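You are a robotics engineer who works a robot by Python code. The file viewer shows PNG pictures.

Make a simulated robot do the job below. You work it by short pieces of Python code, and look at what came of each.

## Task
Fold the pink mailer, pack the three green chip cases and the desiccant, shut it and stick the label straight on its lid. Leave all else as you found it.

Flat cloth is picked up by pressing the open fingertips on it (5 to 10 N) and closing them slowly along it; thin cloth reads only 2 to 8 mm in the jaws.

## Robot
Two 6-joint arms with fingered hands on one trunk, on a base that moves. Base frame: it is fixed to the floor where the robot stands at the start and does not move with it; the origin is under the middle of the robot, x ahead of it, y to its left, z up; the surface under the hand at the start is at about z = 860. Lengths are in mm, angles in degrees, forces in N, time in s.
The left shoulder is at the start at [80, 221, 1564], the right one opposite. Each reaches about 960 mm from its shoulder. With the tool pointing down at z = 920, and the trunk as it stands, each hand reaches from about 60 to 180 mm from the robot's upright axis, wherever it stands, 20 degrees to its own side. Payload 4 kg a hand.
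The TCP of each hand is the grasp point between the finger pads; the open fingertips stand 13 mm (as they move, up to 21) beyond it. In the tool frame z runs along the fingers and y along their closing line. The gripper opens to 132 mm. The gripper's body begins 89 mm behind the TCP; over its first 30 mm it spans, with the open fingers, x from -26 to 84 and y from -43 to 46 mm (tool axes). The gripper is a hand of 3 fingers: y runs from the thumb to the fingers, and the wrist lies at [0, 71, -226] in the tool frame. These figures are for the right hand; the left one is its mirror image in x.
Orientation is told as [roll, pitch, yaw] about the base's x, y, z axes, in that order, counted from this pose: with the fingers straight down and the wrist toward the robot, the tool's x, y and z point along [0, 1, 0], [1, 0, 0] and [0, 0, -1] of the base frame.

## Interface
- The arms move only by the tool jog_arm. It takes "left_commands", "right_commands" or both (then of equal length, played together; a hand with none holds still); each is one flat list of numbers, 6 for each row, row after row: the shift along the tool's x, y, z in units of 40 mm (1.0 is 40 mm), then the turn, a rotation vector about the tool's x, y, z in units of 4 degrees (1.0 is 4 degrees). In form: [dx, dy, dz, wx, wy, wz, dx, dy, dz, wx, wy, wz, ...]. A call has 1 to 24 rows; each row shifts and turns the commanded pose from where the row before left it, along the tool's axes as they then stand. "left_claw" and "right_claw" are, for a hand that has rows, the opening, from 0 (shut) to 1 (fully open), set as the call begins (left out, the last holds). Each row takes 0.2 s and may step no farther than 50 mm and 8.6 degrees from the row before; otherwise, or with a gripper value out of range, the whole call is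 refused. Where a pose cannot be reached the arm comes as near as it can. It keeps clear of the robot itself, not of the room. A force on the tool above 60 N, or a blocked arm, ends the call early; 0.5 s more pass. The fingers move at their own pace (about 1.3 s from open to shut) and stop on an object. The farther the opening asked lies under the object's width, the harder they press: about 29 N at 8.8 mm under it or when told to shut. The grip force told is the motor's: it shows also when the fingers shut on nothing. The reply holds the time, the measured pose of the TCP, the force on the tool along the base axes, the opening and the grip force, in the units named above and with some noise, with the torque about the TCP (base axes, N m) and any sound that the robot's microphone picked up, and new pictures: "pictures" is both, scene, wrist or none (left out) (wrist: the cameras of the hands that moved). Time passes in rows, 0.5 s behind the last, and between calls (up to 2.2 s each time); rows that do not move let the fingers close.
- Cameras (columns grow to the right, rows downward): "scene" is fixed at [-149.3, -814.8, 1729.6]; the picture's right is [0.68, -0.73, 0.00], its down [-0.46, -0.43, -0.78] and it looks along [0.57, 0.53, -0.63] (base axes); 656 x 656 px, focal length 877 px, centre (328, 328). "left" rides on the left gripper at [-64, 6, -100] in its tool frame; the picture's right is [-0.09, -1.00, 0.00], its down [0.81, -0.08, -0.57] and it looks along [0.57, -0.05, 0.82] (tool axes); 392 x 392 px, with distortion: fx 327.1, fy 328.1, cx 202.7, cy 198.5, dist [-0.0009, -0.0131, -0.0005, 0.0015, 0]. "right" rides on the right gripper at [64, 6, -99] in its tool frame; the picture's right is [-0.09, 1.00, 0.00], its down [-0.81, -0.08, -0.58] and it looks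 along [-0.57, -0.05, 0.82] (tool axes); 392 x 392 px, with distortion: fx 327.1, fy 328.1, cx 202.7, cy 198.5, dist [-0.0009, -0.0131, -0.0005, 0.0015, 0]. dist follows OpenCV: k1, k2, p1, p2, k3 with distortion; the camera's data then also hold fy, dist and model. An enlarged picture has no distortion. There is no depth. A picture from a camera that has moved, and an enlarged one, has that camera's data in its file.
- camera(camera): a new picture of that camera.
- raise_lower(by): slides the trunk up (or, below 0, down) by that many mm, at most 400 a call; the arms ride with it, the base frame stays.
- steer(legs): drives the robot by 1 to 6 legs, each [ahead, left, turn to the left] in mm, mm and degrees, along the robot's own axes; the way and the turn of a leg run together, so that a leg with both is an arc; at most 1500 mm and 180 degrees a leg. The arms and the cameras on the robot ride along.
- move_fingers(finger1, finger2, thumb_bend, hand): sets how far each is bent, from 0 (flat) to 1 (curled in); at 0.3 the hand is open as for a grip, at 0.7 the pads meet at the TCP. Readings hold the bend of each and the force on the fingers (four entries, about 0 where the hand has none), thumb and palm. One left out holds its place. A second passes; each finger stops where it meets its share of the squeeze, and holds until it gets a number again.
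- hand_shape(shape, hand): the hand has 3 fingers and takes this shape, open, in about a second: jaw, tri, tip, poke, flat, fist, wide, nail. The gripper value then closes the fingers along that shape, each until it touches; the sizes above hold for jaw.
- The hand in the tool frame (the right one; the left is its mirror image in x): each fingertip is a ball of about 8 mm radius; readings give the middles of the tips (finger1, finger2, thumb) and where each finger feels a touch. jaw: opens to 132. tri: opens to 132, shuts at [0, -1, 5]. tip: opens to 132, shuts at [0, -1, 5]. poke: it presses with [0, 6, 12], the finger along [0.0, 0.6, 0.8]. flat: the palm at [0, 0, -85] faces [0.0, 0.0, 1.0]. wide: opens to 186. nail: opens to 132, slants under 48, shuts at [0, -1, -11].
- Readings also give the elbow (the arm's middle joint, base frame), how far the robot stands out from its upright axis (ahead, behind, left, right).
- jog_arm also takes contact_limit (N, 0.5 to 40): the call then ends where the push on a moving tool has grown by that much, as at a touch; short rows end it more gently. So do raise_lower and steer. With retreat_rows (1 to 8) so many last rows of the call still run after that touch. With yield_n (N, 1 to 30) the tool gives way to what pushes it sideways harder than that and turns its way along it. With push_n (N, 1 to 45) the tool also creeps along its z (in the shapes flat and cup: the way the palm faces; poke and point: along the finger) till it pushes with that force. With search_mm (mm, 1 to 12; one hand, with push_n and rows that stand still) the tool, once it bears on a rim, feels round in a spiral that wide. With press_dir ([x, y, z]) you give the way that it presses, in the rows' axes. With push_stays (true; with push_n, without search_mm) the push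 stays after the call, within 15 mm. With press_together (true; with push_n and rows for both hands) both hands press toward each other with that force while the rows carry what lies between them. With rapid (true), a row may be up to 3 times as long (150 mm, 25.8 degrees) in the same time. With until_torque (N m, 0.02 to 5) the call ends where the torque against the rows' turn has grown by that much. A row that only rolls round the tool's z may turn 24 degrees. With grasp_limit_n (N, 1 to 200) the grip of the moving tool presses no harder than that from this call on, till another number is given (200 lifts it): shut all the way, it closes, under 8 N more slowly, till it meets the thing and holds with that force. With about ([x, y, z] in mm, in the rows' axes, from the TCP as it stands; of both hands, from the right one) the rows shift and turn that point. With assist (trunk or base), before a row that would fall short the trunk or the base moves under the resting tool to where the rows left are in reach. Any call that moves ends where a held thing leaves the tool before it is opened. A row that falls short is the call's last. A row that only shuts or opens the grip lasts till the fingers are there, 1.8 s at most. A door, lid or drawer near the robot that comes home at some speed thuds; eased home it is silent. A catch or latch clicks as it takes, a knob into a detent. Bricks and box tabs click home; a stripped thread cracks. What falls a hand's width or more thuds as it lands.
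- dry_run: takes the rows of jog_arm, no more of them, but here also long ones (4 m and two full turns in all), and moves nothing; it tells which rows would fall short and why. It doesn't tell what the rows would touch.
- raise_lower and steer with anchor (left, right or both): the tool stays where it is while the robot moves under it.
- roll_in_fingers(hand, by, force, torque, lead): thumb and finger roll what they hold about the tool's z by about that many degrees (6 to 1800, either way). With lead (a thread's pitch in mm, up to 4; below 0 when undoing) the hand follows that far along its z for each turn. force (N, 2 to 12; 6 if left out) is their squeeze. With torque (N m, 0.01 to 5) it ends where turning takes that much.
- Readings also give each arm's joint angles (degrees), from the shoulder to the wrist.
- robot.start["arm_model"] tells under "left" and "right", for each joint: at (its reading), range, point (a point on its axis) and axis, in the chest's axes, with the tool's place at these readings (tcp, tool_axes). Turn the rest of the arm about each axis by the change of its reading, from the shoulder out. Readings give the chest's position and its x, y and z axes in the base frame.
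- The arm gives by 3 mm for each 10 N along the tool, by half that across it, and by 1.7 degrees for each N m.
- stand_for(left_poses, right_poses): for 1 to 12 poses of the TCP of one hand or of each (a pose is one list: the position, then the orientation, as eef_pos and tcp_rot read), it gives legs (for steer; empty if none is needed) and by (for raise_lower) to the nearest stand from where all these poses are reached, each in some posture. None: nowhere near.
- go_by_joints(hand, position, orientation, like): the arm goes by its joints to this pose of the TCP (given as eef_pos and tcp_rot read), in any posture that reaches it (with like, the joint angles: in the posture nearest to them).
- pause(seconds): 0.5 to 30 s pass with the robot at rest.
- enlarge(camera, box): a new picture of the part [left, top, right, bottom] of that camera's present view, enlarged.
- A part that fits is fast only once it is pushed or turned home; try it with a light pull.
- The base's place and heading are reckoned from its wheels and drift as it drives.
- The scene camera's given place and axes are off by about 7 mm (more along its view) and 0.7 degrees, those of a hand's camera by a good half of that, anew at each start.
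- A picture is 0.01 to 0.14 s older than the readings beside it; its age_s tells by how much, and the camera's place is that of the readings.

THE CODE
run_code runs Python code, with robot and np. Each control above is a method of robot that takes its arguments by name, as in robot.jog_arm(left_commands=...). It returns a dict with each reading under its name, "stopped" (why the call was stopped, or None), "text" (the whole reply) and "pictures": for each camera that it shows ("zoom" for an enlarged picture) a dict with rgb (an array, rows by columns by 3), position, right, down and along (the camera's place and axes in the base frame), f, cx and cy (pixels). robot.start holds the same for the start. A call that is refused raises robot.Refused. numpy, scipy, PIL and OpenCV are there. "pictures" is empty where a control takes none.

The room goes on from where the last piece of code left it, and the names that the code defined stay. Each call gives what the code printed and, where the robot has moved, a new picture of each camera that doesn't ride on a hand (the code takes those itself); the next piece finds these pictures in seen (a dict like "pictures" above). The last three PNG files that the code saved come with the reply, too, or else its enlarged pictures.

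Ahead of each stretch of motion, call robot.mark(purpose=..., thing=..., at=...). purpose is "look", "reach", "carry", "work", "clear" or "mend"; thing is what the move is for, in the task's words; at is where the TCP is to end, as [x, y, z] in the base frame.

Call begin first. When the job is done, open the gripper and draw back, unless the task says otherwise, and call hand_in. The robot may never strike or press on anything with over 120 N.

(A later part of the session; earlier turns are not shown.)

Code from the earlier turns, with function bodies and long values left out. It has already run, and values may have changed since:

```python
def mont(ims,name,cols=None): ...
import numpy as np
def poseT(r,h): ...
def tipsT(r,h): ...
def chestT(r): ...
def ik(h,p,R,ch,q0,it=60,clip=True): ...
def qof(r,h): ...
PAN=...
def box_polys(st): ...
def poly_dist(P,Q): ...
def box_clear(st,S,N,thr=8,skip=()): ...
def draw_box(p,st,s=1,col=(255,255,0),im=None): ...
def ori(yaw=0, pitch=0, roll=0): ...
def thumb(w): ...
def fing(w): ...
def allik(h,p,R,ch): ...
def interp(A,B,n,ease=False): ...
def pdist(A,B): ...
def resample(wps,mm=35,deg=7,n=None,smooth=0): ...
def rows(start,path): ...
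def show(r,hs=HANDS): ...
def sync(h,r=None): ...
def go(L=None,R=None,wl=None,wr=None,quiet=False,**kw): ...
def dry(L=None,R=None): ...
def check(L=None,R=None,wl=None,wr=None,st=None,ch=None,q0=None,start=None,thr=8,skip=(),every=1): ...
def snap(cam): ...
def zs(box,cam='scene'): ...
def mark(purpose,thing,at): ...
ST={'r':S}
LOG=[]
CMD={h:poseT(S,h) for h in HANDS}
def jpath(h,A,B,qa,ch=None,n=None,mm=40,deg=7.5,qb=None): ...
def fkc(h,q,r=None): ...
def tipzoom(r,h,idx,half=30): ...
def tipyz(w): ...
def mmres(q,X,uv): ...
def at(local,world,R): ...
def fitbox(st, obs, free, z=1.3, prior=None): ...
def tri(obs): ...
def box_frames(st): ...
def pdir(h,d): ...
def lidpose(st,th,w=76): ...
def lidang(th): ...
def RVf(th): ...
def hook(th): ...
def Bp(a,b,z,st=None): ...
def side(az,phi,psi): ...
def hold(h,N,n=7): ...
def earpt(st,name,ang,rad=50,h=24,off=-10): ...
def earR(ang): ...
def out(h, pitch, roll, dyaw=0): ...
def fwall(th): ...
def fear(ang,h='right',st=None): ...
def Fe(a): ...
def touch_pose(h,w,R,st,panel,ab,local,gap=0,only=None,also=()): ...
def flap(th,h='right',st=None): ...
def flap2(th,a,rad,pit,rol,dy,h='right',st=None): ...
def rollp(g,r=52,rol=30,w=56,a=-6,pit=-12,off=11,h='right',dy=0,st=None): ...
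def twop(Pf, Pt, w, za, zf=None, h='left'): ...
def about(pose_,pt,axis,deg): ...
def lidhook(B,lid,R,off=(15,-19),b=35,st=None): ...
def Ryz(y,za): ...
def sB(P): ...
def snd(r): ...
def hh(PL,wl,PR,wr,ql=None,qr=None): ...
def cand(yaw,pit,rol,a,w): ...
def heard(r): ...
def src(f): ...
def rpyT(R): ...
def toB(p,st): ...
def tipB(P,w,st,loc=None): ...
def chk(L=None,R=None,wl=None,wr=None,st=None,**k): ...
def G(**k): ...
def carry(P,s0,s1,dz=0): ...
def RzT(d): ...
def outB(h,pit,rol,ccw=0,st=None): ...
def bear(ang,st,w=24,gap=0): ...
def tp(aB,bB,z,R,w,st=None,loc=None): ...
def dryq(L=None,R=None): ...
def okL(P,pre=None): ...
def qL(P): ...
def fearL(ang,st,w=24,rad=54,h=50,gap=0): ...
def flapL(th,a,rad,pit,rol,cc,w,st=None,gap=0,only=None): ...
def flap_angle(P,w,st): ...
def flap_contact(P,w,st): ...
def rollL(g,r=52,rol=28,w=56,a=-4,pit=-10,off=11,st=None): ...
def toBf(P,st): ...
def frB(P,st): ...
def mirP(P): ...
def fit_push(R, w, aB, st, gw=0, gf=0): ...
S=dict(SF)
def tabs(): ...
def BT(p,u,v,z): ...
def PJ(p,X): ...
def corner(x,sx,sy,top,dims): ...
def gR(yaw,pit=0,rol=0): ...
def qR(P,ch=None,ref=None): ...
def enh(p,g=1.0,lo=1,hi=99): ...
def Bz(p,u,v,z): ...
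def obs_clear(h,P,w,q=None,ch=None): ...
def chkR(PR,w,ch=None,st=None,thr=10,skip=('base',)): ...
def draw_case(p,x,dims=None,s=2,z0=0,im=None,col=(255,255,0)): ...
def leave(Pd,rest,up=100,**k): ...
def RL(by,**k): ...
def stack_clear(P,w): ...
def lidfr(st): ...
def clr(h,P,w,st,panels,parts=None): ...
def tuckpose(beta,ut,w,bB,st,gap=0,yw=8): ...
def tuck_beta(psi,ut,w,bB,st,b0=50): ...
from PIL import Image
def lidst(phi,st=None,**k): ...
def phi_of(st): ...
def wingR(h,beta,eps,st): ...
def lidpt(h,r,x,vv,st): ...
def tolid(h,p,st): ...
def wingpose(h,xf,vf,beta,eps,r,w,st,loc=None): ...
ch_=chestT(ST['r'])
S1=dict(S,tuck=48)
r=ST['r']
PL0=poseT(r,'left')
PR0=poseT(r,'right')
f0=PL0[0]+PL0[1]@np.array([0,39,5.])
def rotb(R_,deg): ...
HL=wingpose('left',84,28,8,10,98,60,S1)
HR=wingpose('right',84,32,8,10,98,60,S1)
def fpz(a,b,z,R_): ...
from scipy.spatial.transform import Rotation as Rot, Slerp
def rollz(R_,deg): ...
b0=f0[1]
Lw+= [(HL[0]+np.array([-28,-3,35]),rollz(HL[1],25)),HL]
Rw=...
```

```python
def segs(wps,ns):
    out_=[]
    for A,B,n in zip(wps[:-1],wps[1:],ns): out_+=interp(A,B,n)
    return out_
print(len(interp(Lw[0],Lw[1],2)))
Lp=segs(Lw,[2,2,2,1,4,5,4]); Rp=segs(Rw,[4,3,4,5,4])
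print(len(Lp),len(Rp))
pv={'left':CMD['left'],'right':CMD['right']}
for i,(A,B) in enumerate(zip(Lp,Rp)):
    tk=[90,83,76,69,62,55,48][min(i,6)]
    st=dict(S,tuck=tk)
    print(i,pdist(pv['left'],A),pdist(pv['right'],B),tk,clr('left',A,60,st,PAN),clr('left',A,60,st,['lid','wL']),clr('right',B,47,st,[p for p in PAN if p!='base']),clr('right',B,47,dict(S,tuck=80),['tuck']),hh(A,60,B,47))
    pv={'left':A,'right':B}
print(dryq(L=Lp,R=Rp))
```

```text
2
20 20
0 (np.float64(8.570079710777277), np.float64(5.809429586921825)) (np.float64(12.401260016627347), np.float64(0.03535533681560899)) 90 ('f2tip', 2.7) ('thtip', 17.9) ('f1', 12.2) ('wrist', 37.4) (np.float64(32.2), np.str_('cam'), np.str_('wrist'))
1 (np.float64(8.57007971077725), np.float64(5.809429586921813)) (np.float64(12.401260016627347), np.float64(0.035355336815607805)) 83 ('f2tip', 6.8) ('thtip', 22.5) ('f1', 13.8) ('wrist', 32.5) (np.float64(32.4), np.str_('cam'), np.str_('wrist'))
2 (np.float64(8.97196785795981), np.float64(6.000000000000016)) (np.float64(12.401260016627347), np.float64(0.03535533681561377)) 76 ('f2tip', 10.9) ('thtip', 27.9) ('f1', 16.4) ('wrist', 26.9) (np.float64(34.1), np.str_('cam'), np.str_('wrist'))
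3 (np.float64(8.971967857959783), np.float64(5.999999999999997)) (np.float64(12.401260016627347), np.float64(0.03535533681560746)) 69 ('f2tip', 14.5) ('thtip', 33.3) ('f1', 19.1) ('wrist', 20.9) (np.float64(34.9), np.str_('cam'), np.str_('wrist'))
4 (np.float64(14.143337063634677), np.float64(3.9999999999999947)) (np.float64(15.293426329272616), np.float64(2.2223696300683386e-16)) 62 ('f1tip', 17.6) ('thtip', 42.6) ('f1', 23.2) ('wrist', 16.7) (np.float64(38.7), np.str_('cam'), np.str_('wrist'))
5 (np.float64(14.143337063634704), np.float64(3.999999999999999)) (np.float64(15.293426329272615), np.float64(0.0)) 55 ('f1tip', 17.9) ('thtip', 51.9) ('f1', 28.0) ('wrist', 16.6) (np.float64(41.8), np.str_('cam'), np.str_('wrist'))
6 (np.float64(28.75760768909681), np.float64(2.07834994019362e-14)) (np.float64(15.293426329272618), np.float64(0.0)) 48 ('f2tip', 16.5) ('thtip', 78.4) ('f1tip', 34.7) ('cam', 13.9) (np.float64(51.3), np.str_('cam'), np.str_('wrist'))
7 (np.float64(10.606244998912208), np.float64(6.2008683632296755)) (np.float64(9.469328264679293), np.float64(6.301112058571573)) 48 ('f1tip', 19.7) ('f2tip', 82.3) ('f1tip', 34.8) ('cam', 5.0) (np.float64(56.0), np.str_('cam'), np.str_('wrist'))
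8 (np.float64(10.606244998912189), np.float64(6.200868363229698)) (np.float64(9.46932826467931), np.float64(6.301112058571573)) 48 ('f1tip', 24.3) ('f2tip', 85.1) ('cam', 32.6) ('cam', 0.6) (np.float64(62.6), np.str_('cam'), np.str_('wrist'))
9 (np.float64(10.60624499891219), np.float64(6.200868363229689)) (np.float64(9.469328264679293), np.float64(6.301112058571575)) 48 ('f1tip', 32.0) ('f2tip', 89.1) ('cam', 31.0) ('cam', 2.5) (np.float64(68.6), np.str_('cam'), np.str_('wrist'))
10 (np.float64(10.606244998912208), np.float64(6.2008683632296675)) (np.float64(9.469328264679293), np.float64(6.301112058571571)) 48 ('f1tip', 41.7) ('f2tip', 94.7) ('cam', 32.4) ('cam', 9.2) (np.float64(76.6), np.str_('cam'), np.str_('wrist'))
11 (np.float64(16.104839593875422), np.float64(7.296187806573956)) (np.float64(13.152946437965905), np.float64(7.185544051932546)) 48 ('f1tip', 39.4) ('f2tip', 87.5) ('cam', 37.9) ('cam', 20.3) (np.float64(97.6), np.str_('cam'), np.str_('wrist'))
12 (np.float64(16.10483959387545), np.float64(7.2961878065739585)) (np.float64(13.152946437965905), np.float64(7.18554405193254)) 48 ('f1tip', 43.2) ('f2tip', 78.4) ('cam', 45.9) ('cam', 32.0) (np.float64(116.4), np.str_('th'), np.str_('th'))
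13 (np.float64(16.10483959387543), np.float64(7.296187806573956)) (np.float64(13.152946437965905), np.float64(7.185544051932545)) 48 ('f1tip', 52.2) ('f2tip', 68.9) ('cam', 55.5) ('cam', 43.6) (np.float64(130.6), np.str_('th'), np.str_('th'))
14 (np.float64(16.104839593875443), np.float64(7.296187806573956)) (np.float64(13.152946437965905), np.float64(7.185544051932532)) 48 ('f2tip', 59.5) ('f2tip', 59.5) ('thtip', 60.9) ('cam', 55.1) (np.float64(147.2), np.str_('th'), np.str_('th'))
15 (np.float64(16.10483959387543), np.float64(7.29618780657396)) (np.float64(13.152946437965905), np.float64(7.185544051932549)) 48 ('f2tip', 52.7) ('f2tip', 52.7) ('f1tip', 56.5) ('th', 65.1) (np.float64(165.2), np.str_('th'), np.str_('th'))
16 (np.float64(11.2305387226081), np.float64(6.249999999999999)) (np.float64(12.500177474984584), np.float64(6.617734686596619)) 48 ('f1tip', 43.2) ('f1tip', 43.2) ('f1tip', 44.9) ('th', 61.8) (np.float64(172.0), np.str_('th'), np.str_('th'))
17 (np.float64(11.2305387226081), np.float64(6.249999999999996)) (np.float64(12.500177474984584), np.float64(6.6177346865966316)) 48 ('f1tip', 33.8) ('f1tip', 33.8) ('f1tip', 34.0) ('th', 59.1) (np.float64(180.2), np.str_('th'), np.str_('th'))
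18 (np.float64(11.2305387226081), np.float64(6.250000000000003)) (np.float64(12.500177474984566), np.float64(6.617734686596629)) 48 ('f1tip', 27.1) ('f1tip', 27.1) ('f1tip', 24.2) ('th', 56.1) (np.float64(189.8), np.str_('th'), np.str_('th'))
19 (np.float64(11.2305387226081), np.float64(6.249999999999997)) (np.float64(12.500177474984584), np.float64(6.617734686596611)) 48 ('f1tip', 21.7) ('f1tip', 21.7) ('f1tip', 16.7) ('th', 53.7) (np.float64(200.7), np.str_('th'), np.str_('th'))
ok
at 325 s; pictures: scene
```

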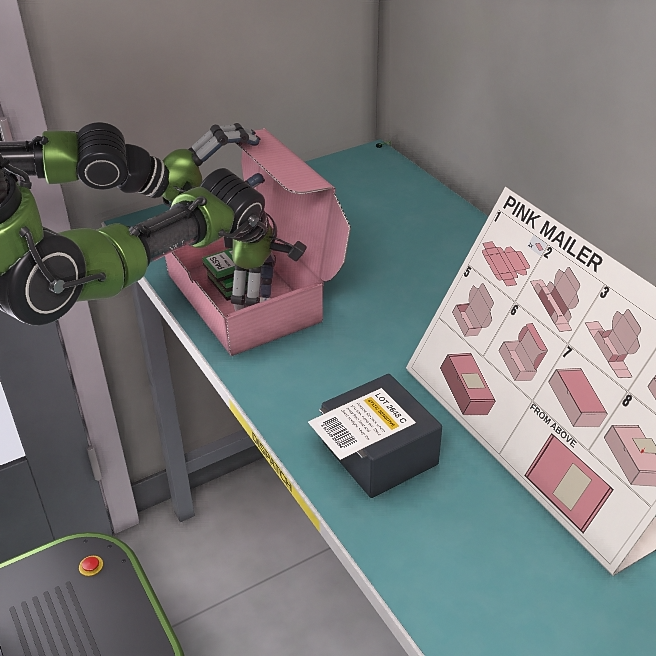

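```python
Rw[2]=(PR0[0]+np.array([-12,-4,88]),PR0[1]); Rw[3]=(np.array([-46,-164,130.]),gR(-120,-20)); Rw[4]=(np.array([-20,-216,163.]),gR(-100,-50))
Rp=segs(Rw,[4,3,4,5,4])
print([clr('right',B,47,S1,[p for p in PAN if p!='base']) for B in Rp[3:12]])
print(dryq(L=Lp,R=Rp))
mark('reach','side wings of the pink mailer lid',HL[0])
r=G(L=Lp,R=Rp,wl=60)
pl=snap('left'); pr=snap('right'); ps=snap('scene')
S['tuck']=48
mont([draw_box(pl,S,2),draw_box(pr,S,2)],'h.png')
z2=zs([150,100,390,370]); draw_box(z2,S,2).save('b.png')
```

```text
[('f1', 19.1), ('f1', 23.0), ('f1', 27.4), ('f1tip', 33.5), ('f1tip', 32.0), ('f1tip', 33.6), ('f2tip', 36.8), ('f2tip', 38.2), ('f2tip', 41.5)]
ok
t 329.7 stopped: None {}
  left p [ 27.1  77.4 178.5] rpy [-69.7   1.2  82. ] dcmd [-1.2 -0.2  0.5] [ 0.2  0.  -0.1] F [-0.4  0.2 -0.5] M [-0.  0.  0.] w 59.7 gf 0.1 ff [0.1, 0.0, 0.0, 0.0, 0.0, 0.0] q [ 16. -14.  99.  76. -65.  15.]
  right p [  24.1 -242.9  181. ] rpy [ 70.    1.5 -82.3] dcmd [-0.2 -0.4  2.2] [ 0.1 -0.2 -0.1] F [ 0.2  0.4 -0.2] M [ 0. -0.  0.] w 46.8 gf 0.1 ff [0.0, 0.0, 0.0, 0.1, 0.1, 0.0] q [  0. -16. 100.  76. -50.  19.]
  extra {"left joints allow a turn about the tool's z of": [250.0, -90.0], "right joints allow a turn about the tool's z of": [70.0, -260.0]}
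at 330 s; pictures: scene, h.png, b.png
```

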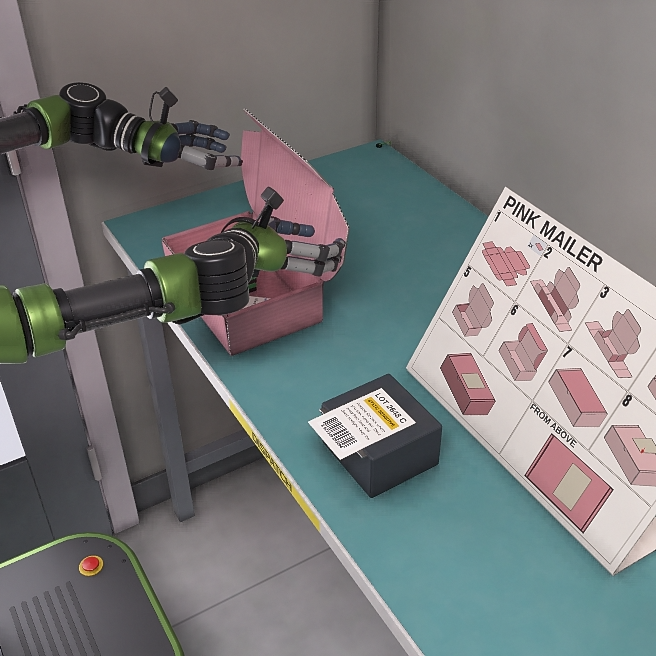

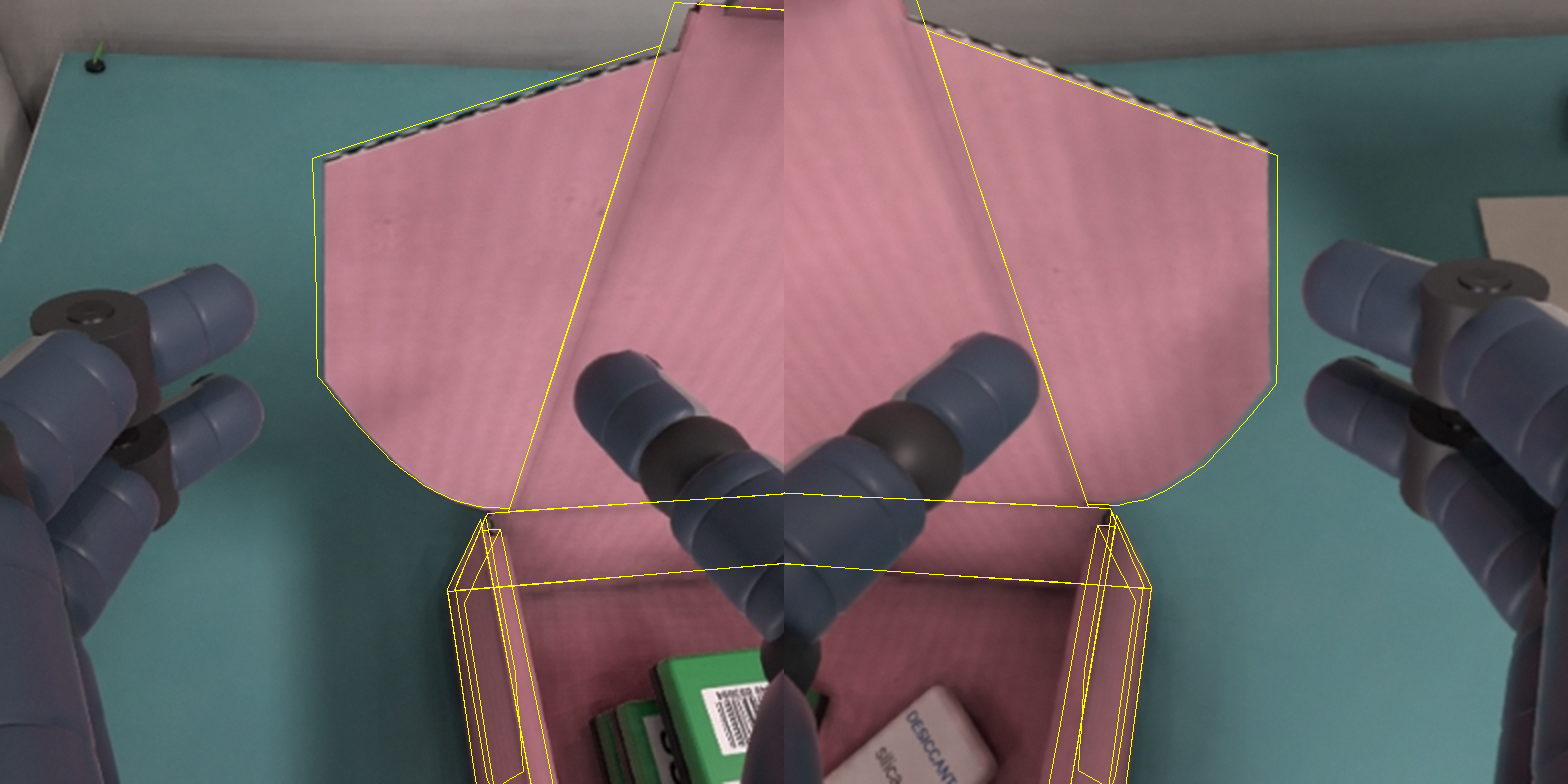

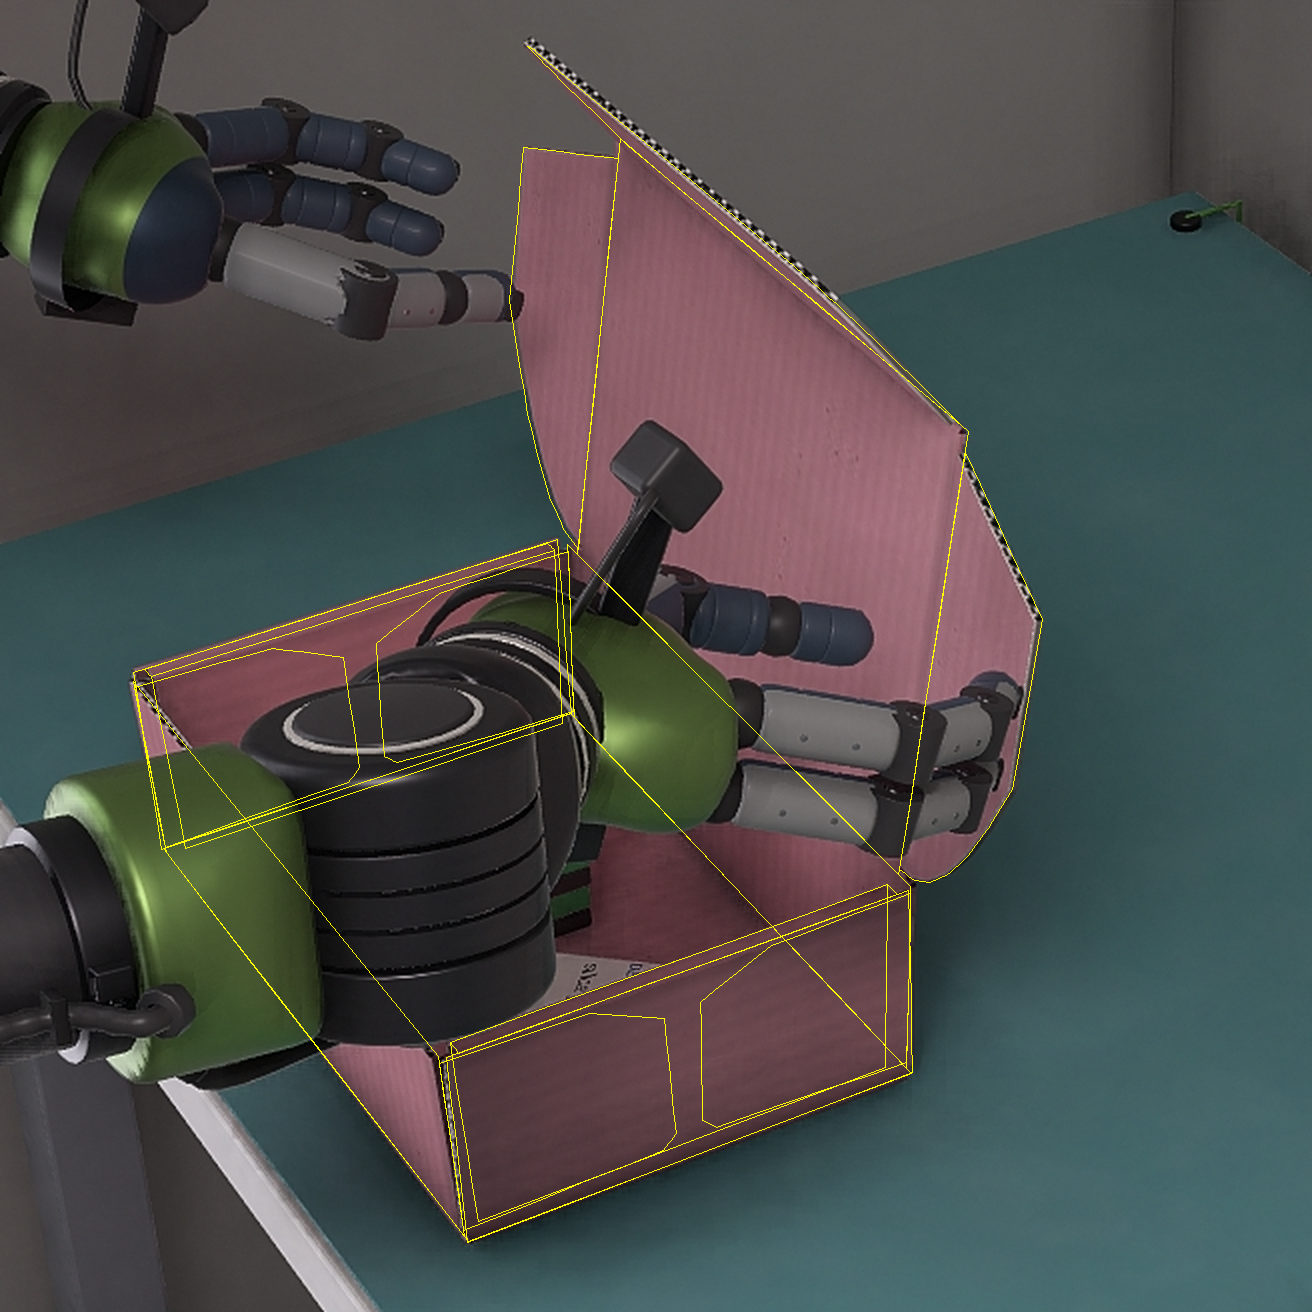

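```python
a1=zs([270,0,392,122],'left'); a2=zs([200,200,322,322],'left'); a3=zs([0,0,122,122],'right'); a4=zs([90,200,212,322],'right')
mont([draw_box(a,S,1) for a in (a1,a3,a2,a4)],'h.png',cols=2)
print(a1['rgb'].shape)
mont([Image.fromarray(np.array(enh(a))).resize((784,784)) for a in (a1,a3,a2,a4)],'h2.png',cols=2)
```

```text
(392, 392, 3)
at 330 s; pictures: h.png, h2.png
```

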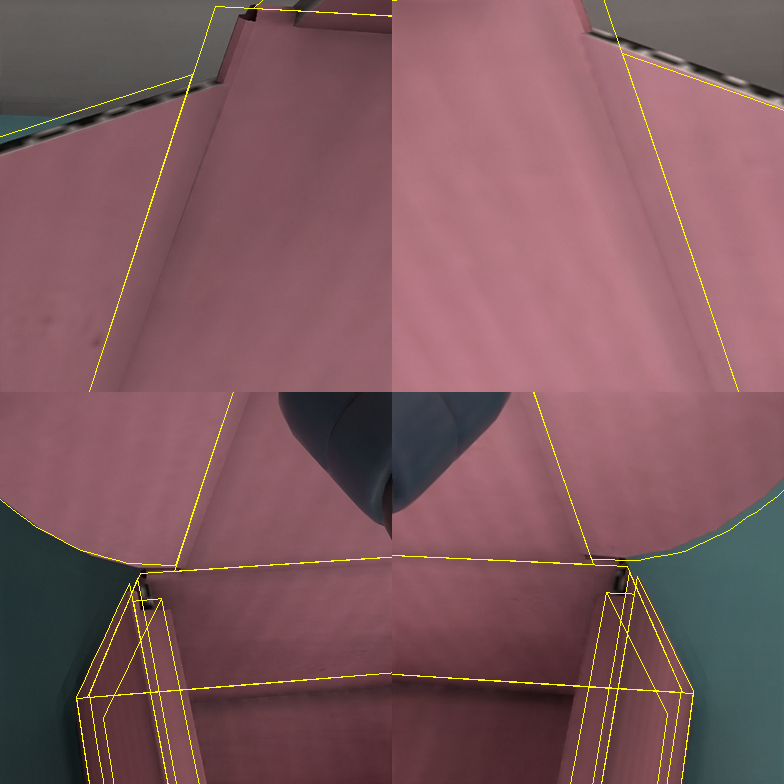

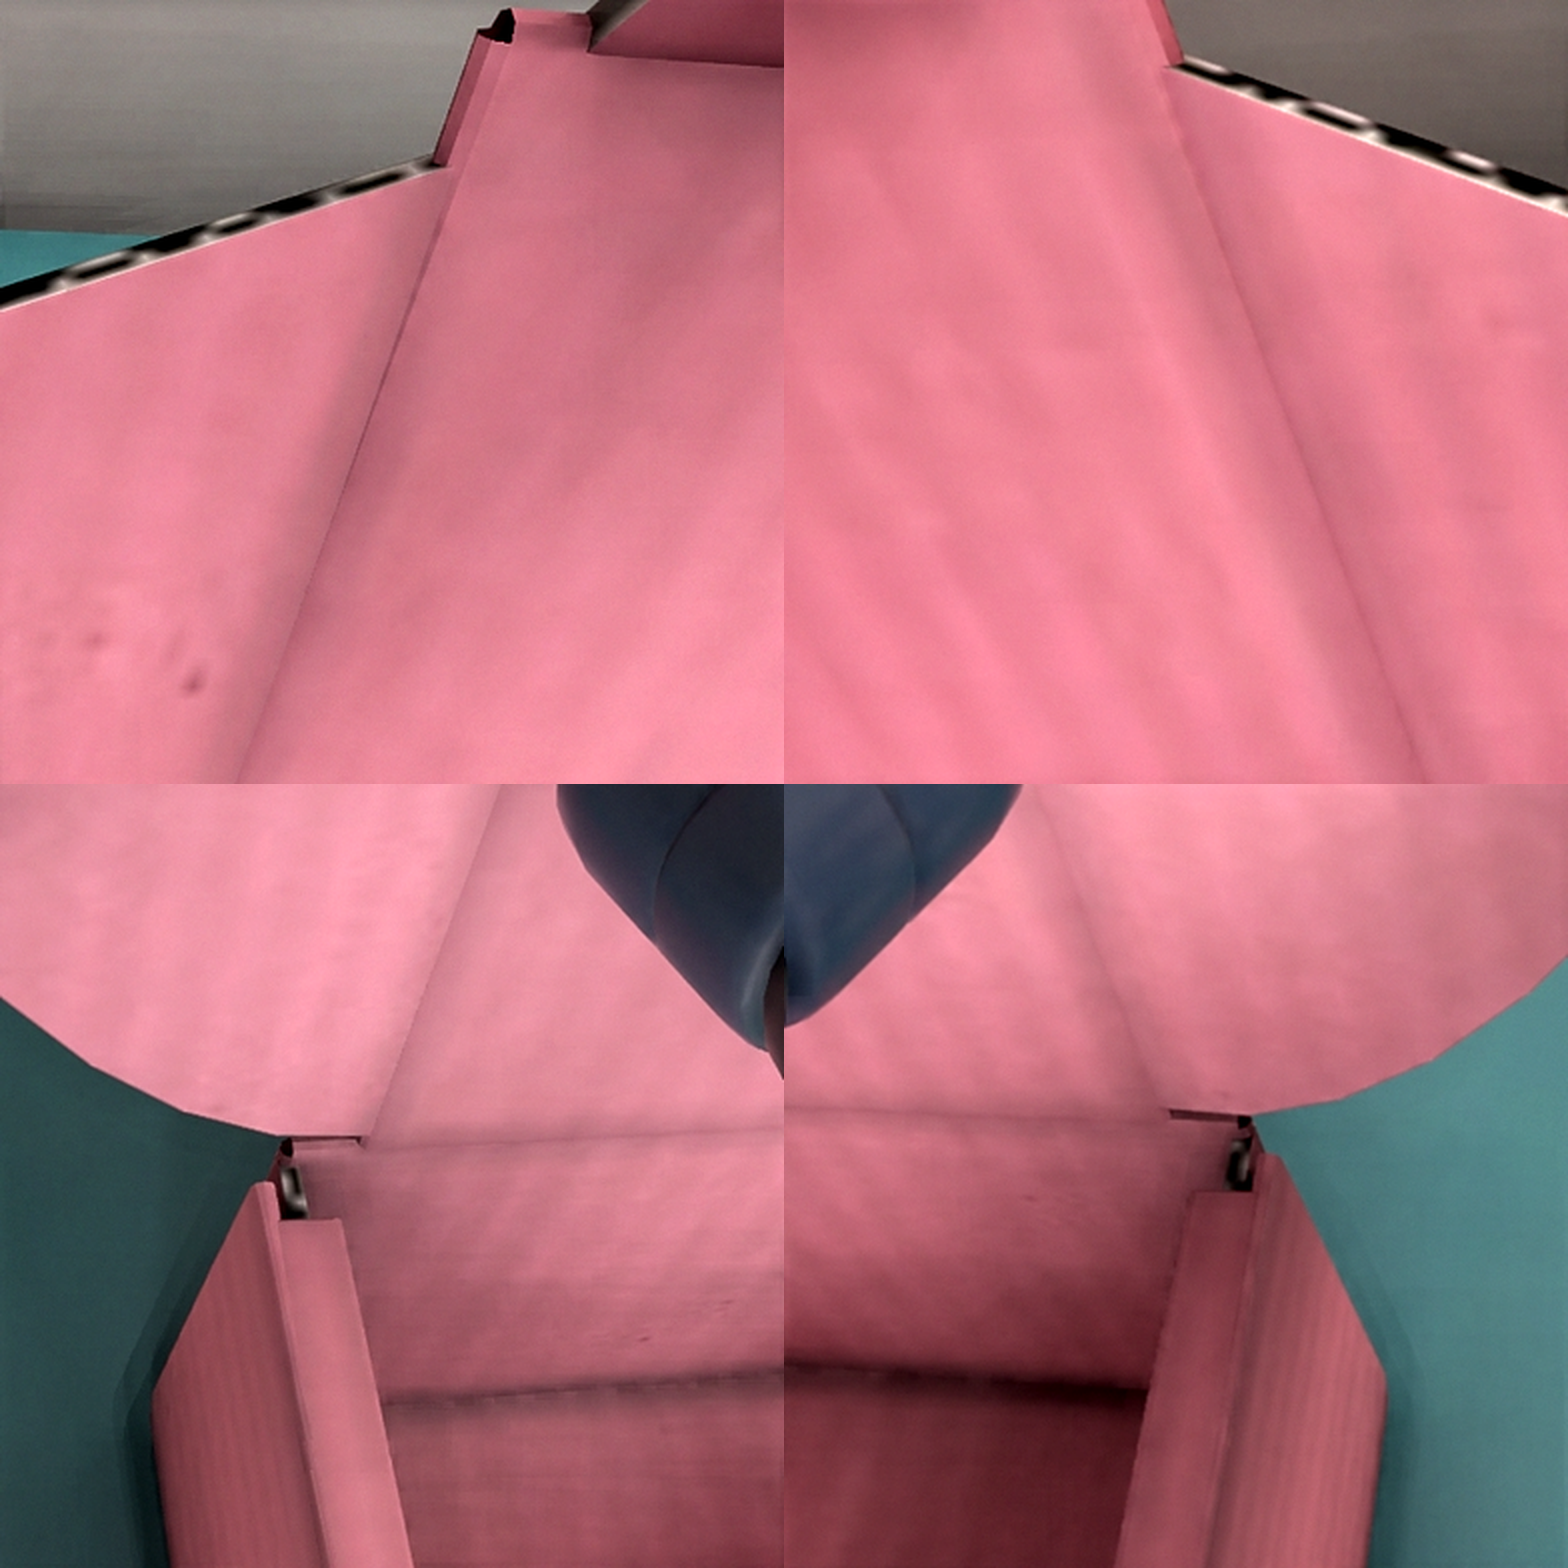

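```python
def rayT(p,u,v):
    A=np.array(BT(p,u,v,0.)); B=np.array(BT(p,u,v,100.)); d=B-A; return A,d/np.linalg.norm(d)
def onlid(p,u,v,st,h,off=1.5):
    A,d=rayT(p,u,v); o,uu,s,vv=lidfr(st); t=((o+off*vv-A)@vv)/(d@vv); return tolid(h,A+t*d,st)
for nm,p,h,pts in [('a1',a1,'left',[(460,170),(238,780),(500,42),(590,52)]),('a2',a2,'left',[(497,6),(372,358),(358,355),(285,353)]),('a3',a3,'right',[(1168-784,66),(1423-784,780)]),('a4',a4,'right',[(1045-784,6),(1160-784,330),(1170-784,326),(1250-784,330)])]:
    for u,v in pts: print(nm,onlid(p,u/2,v/2,S,h))
for p,h,pts in [(pl,'left',[(325,162),(325,380)]),(pr,'right',[(1269-784,148),(1269-784,383)])]:
    for u,v in pts: print(h,onlid(p,u/2,v/2,S,h,off=3 if h=='left' else 9.8))
```

```text
a1 [147.4  -4.1   1.5]
a1 [107.   -3.6   1.5]
a1 [154.   -3.8   1.5]
a1 [153.8  -9.3   1.5]
a2 [55.5 -2.3  1.5]
a2 [ 2.  -1.8  1.5]
a2 [ 2.7 -0.1  1.5]
a2 [4.  8.  1.5]
a3 [150.6  -2.9   1.5]
a3 [104.4  -3.2   1.5]
a4 [53.2 -1.5  1.5]
a4 [ 4.8 -1.5  1.5]
a4 [ 5.6 -0.2  1.5]
a4 [5.5 8.3 1.5]
left [125.9  61.7   3. ]
left [68.4 62.2  3. ]
right [128.   61.9   9.8]
right [70.  61.6  9.8]
at 330 s; pictures: none, as the robot has not moved
```

```python
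WC=110.5; WW=64.5
def lidpt(h,r,x,vv,st):
    o,u,s,v=lidfr(st); sg=1 if h=='left' else -1
    return o+u*r+sg*s*(WC+x)+v*vv
def tolid(h,p,st):
    o,u,s,v=lidfr(st); sg=1 if h=='left' else -1; d=np.array(p)-o
    return np.array([d@u,sg*(d@s)-WC,d@v])
S['b']=-82.7
def edge_follow(th,bmin=-3,d=10,w=60):
    E=WW*np.array([np.cos(np.radians(th)),np.sin(np.radians(th))]); be=10
    for _ in range(20):
        a=np.radians(90-29-be); dr=np.array([np.cos(a),np.sin(a)]); n=np.array([-dr[1],dr[0]])
        T=E-d*dr-11.5*n
        be=max(bmin,np.degrees(np.arcsin((10.0-T[1])/(w+16.7))))
    return T,be
for th in (1.3,7.5,15,22,30,40,50,58,61):
    T,be=edge_follow(th); print(th,T,round(be,1),'thumb',T-76.7*np.array([np.cos(np.radians(be)),-np.sin(np.radians(be))]),'tcp x',round(T[0]-38*np.cos(np.radians(be)),1))
def qpath(h,Ps,q0):
    qs=[];q=np.array(q0)
    for P in Ps:
        res=ik(h,P[0],P[1],ch_,q); q=res[0]; qs.append(np.array(q))
    return np.array(qs)
print(ik('left',HL[0],HL[1],ch_,qof(r,'left')))
for h in ('left','right'):
  for be1,e1 in ((-3,42),(8,42),(15,42)):
    Ps=[wingpose(h,-1.5,38,-3+(be1+3)*min(1,t*3),10+(e1-10)*t,100,3,lidst(-10.3+55*t),loc=(0,0,5)) for t in np.linspace(0,1,12)]
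    q=qpath(h,Ps,qL(Ps[0]) if h=='left' else qR(Ps[0]))
    print(h,be1,'\n',q[:,3:].T.round(0))
```

```text
1.3 [ 65.  -13.8] 18.1 thumb [-7.9 10. ] tcp x 28.9
7.5 [65.9 -6.7] 12.6 thumb [-8.9 10. ] tcp x 28.8
15 [66.   1.9] 6.1 thumb [-10.3  10. ] tcp x 28.2
22 [65.   9.8] 0.1 thumb [-11.7  10. ] tcp x 27.0
30 [61.8 18.2] -3 thumb [-14.8  14.2] tcp x 23.9
40 [55.4 27.4] -3 thumb [-21.2  23.4] tcp x 17.4
50 [47.4 35.4] -3 thumb [-29.2  31.4] tcp x 9.5
58 [40.1 40.7] -3 thumb [-36.5  36.7] tcp x 2.2
61 [37.2 42.4] -3 thumb [-39.4  38.4] tcp x -0.7
(array([ 15.9, -13. ,  97.3,  76.6, -65. ,  15. ]), np.float64(0.040622807720092885))
left -3 
 [[ 71.  76.  82.  89.  96. 103. 110. 116. 122. 126. 130. 134.]
 [-36. -35. -34. -33. -34. -34. -36. -38. -40. -43. -46. -50.]
 [ 26.  19.  11.   3.  -5. -14. -22. -29. -36. -43. -48. -54.]]
left 8 
 [[ 71.  77.  82.  85.  87.  91.  94.  97. 101. 104. 108. 111.]
 [-36. -40. -45. -50. -54. -53. -54. -54. -54. -55. -56. -58.]
 [ 26.  17.   9.   3.  -3.  -8. -14. -20. -26. -32. -38. -44.]]
left 15 
 [[ 71.  78.  82.  83.  84.  85.  87.  90.  92.  94.  97. 100.]
 [-36. -44. -52. -60. -65. -65. -64. -64. -63. -63. -63. -63.]
 [ 26.  16.   8.   2.  -3.  -8. -13. -18. -24. -29. -35. -41.]]
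right -3 
 [[ 59.  67.  78.  92. 107. 122. 135. 145. 152. 157. 161. 163.]
 [-22. -19. -17. -16. -16. -17. -19. -22. -26. -30. -34. -39.]
 [ 40.  31.  20.   5. -12. -28. -42. -53. -61. -67. -72. -76.]]
right 8 
 [[ 59.  72.  81.  87.  91.  97. 103. 109. 115. 122. 127. 133.]
 [-22. -25. -28. -33. -36. -35. -35. -35. -36. -37. -38. -41.]
 [ 40.  26.  14.   5.  -2. -10. -18. -26. -34. -42. -50. -57.]]
right 15 
 [[ 59.  74.  82.  85.  86.  90.  93.  97. 101. 106. 111. 116.]
 [-22. -28. -36. -43. -48. -47. -46. -45. -45. -44. -44. -45.]
 [ 40.  23.  12.   5.  -1.  -7. -13. -19. -26. -33. -41. -48.]]
at 330 s; pictures: none, as the robot has not moved
```

```python
sync('left'); sync('right')
def foldpath(h,th0):
    dv=WW*np.sin(np.radians(th0))-1.5
    Ps=[wingpose(h,82,dv+16,8.5,10,98,60,S),wingpose(h,80,dv+6,9,10,98,60,S)]
    T0,b0=edge_follow(th0,d=12)
    for x,v in ((77.5,-3),(73.5,-9.5),(69,-13.5)):
        be=max(9,np.degrees(np.arcsin((11-(v+dv))/76.7)))
        Ps.append(wingpose(h,x,v+dv,be,10,98,60,S))
    for s in np.linspace(0,1,13):
        th=th0+(61-th0)*s
        T,be=edge_follow(th,bmin=-2,d=12)
        Ps.append(wingpose(h,T[0],T[1],be,10,98,60,S))
    return Ps
Lp=foldpath('left',1.3); Rp=foldpath('right',7.5)
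for i,(A,B) in enumerate(zip(Lp,Rp)):
    print(i,tolid('left',A[0],S),tolid('right',B[0],S),np.round(pdist(A,Lp[i-1] if i else CMD['left']),1),'wrist b',round((A[0]+A[1]@np.array([0,71,-226]))[1]),clr('left',A,60,S,['lid','tuck','oL','sL','B']),clr('right',B,60,S,['lid','tuck','oR','sR','B']),hh(A,60,B,60)[0])
print(dryq(L=Lp,R=Rp))
```

```text
0 [98.9 45.1 26.5] [98.9 45.1 33.4] [13.7  0.5] wrist b 176 ('thtip', 18.8) ('thtip', 25.7) 190.4
1 [98.9 43.2 16.8] [98.9 43.2 23.7] [9.9 0.5] wrist b 176 ('thtip', 9.3) ('thtip', 16.3) 187.6
2 [98.9 41.   8.8] [98.9 40.7 14.7] [8.3 1.5] wrist b 179 ('thtip', 2.3) ('thtip', 7.2) 184.4
3 [98.9 38.2  5.4] [98.9 37.   9. ] [4.4 5. ] wrist b 194 ('thtip', 2.2) ('thtip', 2.3) 184.0
4 [98.9 34.6  3.3] [98.9 33.1  6.9] [4.2 3.1] wrist b 201 ('thtip', 2.2) ('thtip', 2.3) 181.5
5 [98.9 28.9  2. ] [98.9 28.5  5.6] [5.8 0.5] wrist b 197 ('thtip', 1.2) ('thtip', 1.3) 171.9
6 [98.9 28.6  4.9] [98.9 27.9  8.2] [2.9 4.3] wrist b 182 ('thtip', 1.3) ('thtip', 1.3) 164.3
7 [98.9 28.   7.8] [98.9 27.1 10.8] [3.  4.3] wrist b 166 ('thtip', 1.3) ('thtip', 1.3) 154.9
8 [98.9 27.2 10.6] [98.9 26.1 13.3] [3.  4.2] wrist b 150 ('thtip', 1.3) ('thtip', 1.3) 145.6
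9 [98.9 26.  13.5] [98.9 24.8 15.7] [3.  4.1] wrist b 133 ('thtip', 1.3) ('thtip', 1.3) 136.4
10 [98.9 24.5 16.2] [98.9 22.6 19.7] [3.1 4.1] wrist b 116 ('thtip', 1.3) ('thtip', 4.7) 128.8
11 [98.9 21.9 21. ] [98.9 20.  24. ] [5.5 0.1] wrist b 113 ('thtip', 6.1) ('thtip', 9.0) 123.4
12 [98.9 18.7 25.7] [98.9 17.  28. ] [5.6 0. ] wrist b 110 ('thtip', 10.7) ('thtip', 13.0) 117.3
13 [98.9 15.3 30.1] [98.9 13.7 31.8] [5.6 0. ] wrist b 106 ('thtip', 15.1) ('thtip', 16.8) 110.5
14 [98.9 11.4 34.1] [98.9 10.1 35.3] [5.6 0. ] wrist b 102 ('thtip', 19.2) ('thtip', 20.3) 103.1
15 [98.9  7.2 37.8] [98.9  6.3 38.6] [5.6 0. ] wrist b 98 ('thtip', 22.9) ('thtip', 23.6) 95.1
16 [98.9  2.7 41.2] [98.9  2.2 41.5] [5.6 0. ] wrist b 94 ('thtip', 26.2) ('thtip', 26.5) 86.5
17 [98.9 -2.1 44.1] [98.9 -2.1 44.1] [5.6 0. ] wrist b 89 ('thtip', 29.1) ('thtip', 29.1) 77.4
ok
at 330 s; pictures: scene
```

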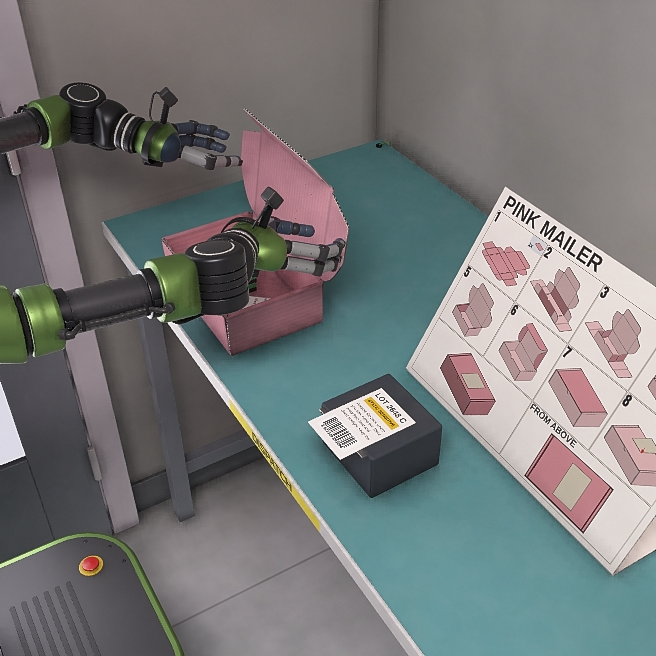

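```python
mark('reach','side wings of the pink mailer lid',Lp[5][0])
r=G(L=Lp[:6],R=Rp[:6],wr=60,grasp_limit_n=200)
for h in ('left','right'): print(h,[tolid(h,t,S) for t in tipsT(r,h)],r[h+'_finger forces'])
pl=snap('left'); pr=snap('right')
mont([draw_box(pl,S,2),draw_box(pr,S,2)],'h.png')
```

```text
t 332.2 stopped: None {}
  left p [ 64.4  56.4 170. ] rpy [-70.3   3.3  71. ] dcmd [ 0.4 -0.3 -1.6] [ 0.  -0.1 -0.1] F [ 0.  -0.1  0.5] M [-0. -0.  0.] w 59.7 gf 0.1 ff [0.0, 0.0, 0.0, 0.1, 0.0, 0.0] q [ 16.  -4.  87.  79. -76.  11.]
  right p [  59.  -220.8  170.6] rpy [ 70.    2.2 -76.5] dcmd [-1.4  0.9 -1.6] [-0.2 -0.1  0. ] F [1.  0.7 0.6] M [0. 0. 0.] w 60.1 gf 0.1 ff [0.1, 0.3, 0.0, 0.0, 0.0, 0.0] q [  0.  -9.  92.  78. -56.  16.]
  extra {"left joints allow a turn about the tool's z of": [230.0, -100.0], "right joints allow a turn about the tool's z of": [70.0, -250.0]}
left [array([108.5,  62.1, -19.1]), array([ 84.5,  63.1, -15.1]), array([96.1, -9.9,  9.8])] [0.0, 0.0, 0.0, 0.1, 0.0, 0.0]
right [array([107.9,  62.4,  -8.8]), array([84.4, 64.8, -5.5]), array([ 95.9, -11.3,  12.8])] [0.1, 0.3, 0.0, 0.0, 0.0, 0.0]
at 332 s; pictures: scene, h.png
```

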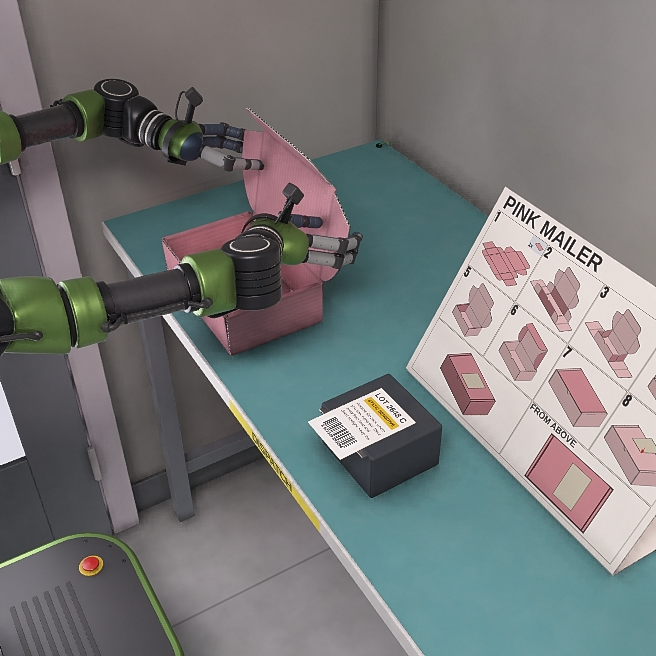

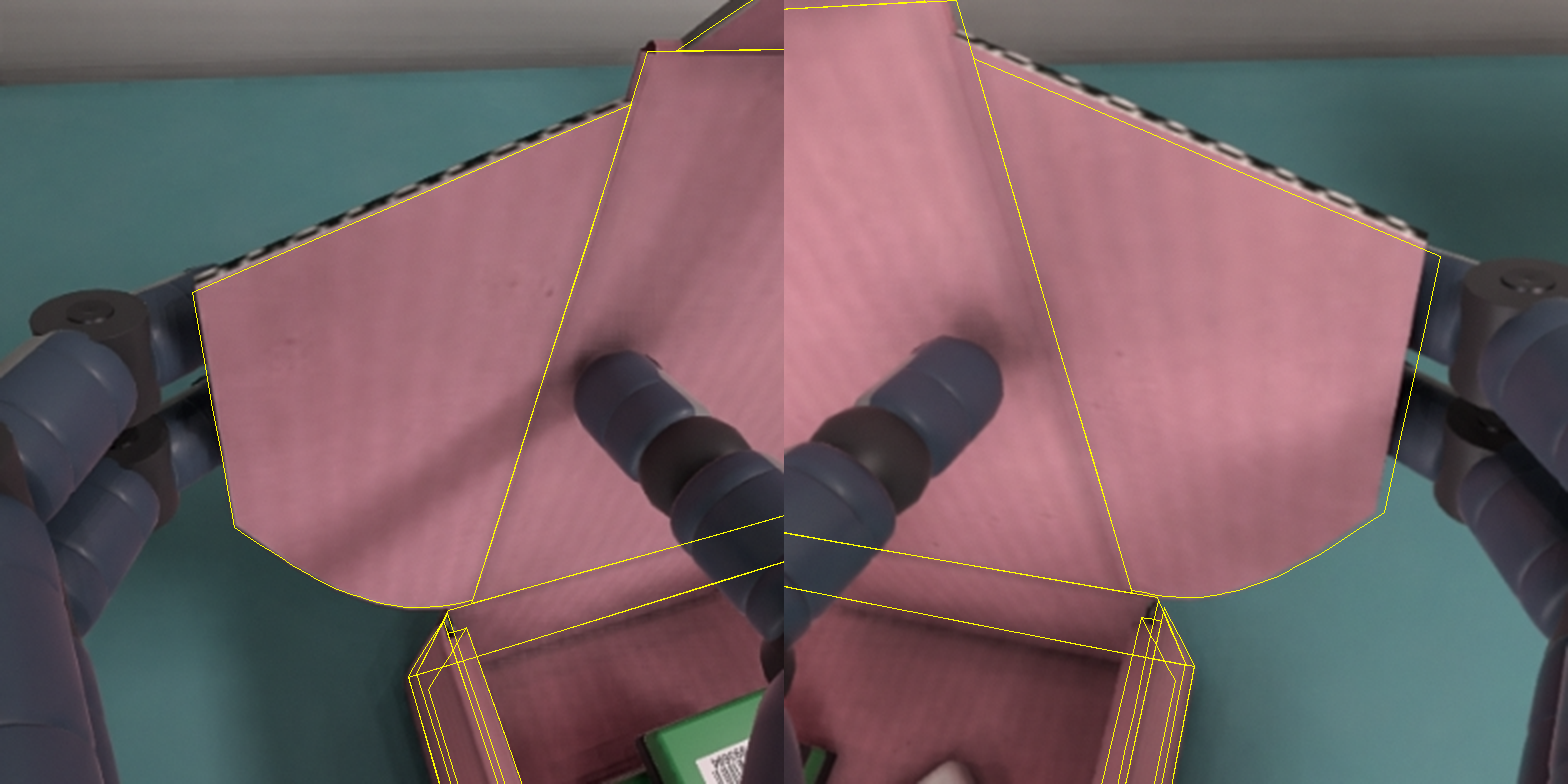

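```python
mark('work','fold the side wings of the pink mailer lid',Lp[-1][0])
r=G(L=Lp[6:],R=Rp[6:])
for h in ('left','right'): print(h,[tolid(h,t,S) for t in tipsT(r,h)],r[h+'_finger forces'],r[h+'_touch'])
pl=snap('left'); pr=snap('right')
st=dict(S,wL=61,wR=61)
mont([draw_box(pl,st,2),draw_box(pr,st,2)],'h.png')
z2=zs([150,100,390,370]); draw_box(z2,st,2).save('b.png')
```

```text
t 335.1 stopped: None {}
  left p [ 23.7  25.9 179.4] rpy [-69.7   0.   92. ] dcmd [1.2 0.2 0.3] [-0.4 -0.   0.1] F [-1.4  2.1 -0.2] M [0. 0. 0.] w 59.0 gf 0.0 ff [0.0, 1.8, 0.0, 0.1, 0.0, 0.0] q [ -2. -18. 102.  72. -38.  24.]
  right p [  22.4 -192.   178.5] rpy [ 69.6  -0.7 -91.6] dcmd [-0.1 -0.9 -0.6] [-0.3  0.1  0.4] F [ 0.7 -2.3 -0.8] M [-0. -0.  0.] w 59.7 gf 0.0 ff [0.0, 2.2, 0.1, 0.1, 0.0, 0.0] q [-18. -16. 101.  62. -24.  36.]
  extra {'left_touch': [None, [12.1, 30.6, 1.4], None], 'right_touch': [None, [-12.6, 31.9, 2.2], None], "left joints allow a turn about the tool's z of": [280.0, -50.0], "right joints allow a turn about the tool's z of": [10.0, -300.0]}
left [array([109.7,  36.5,  37.3]), array([86.6, 34.7, 40.9]), array([ 98.4, -40.9,  36.9])] [0.0, 1.8, 0.0, 0.1, 0.0, 0.0] [None, [12.1, 30.6, 1.4], None]
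right [array([109.2,  36.4,  38.4]), array([85.1, 35.4, 42.7]), array([ 97. , -40.3,  39.7])] [0.0, 2.2, 0.1, 0.1, 0.0, 0.0] [None, [-12.6, 31.9, 2.2], None]
at 335 s; pictures: scene, h.png, b.png
```

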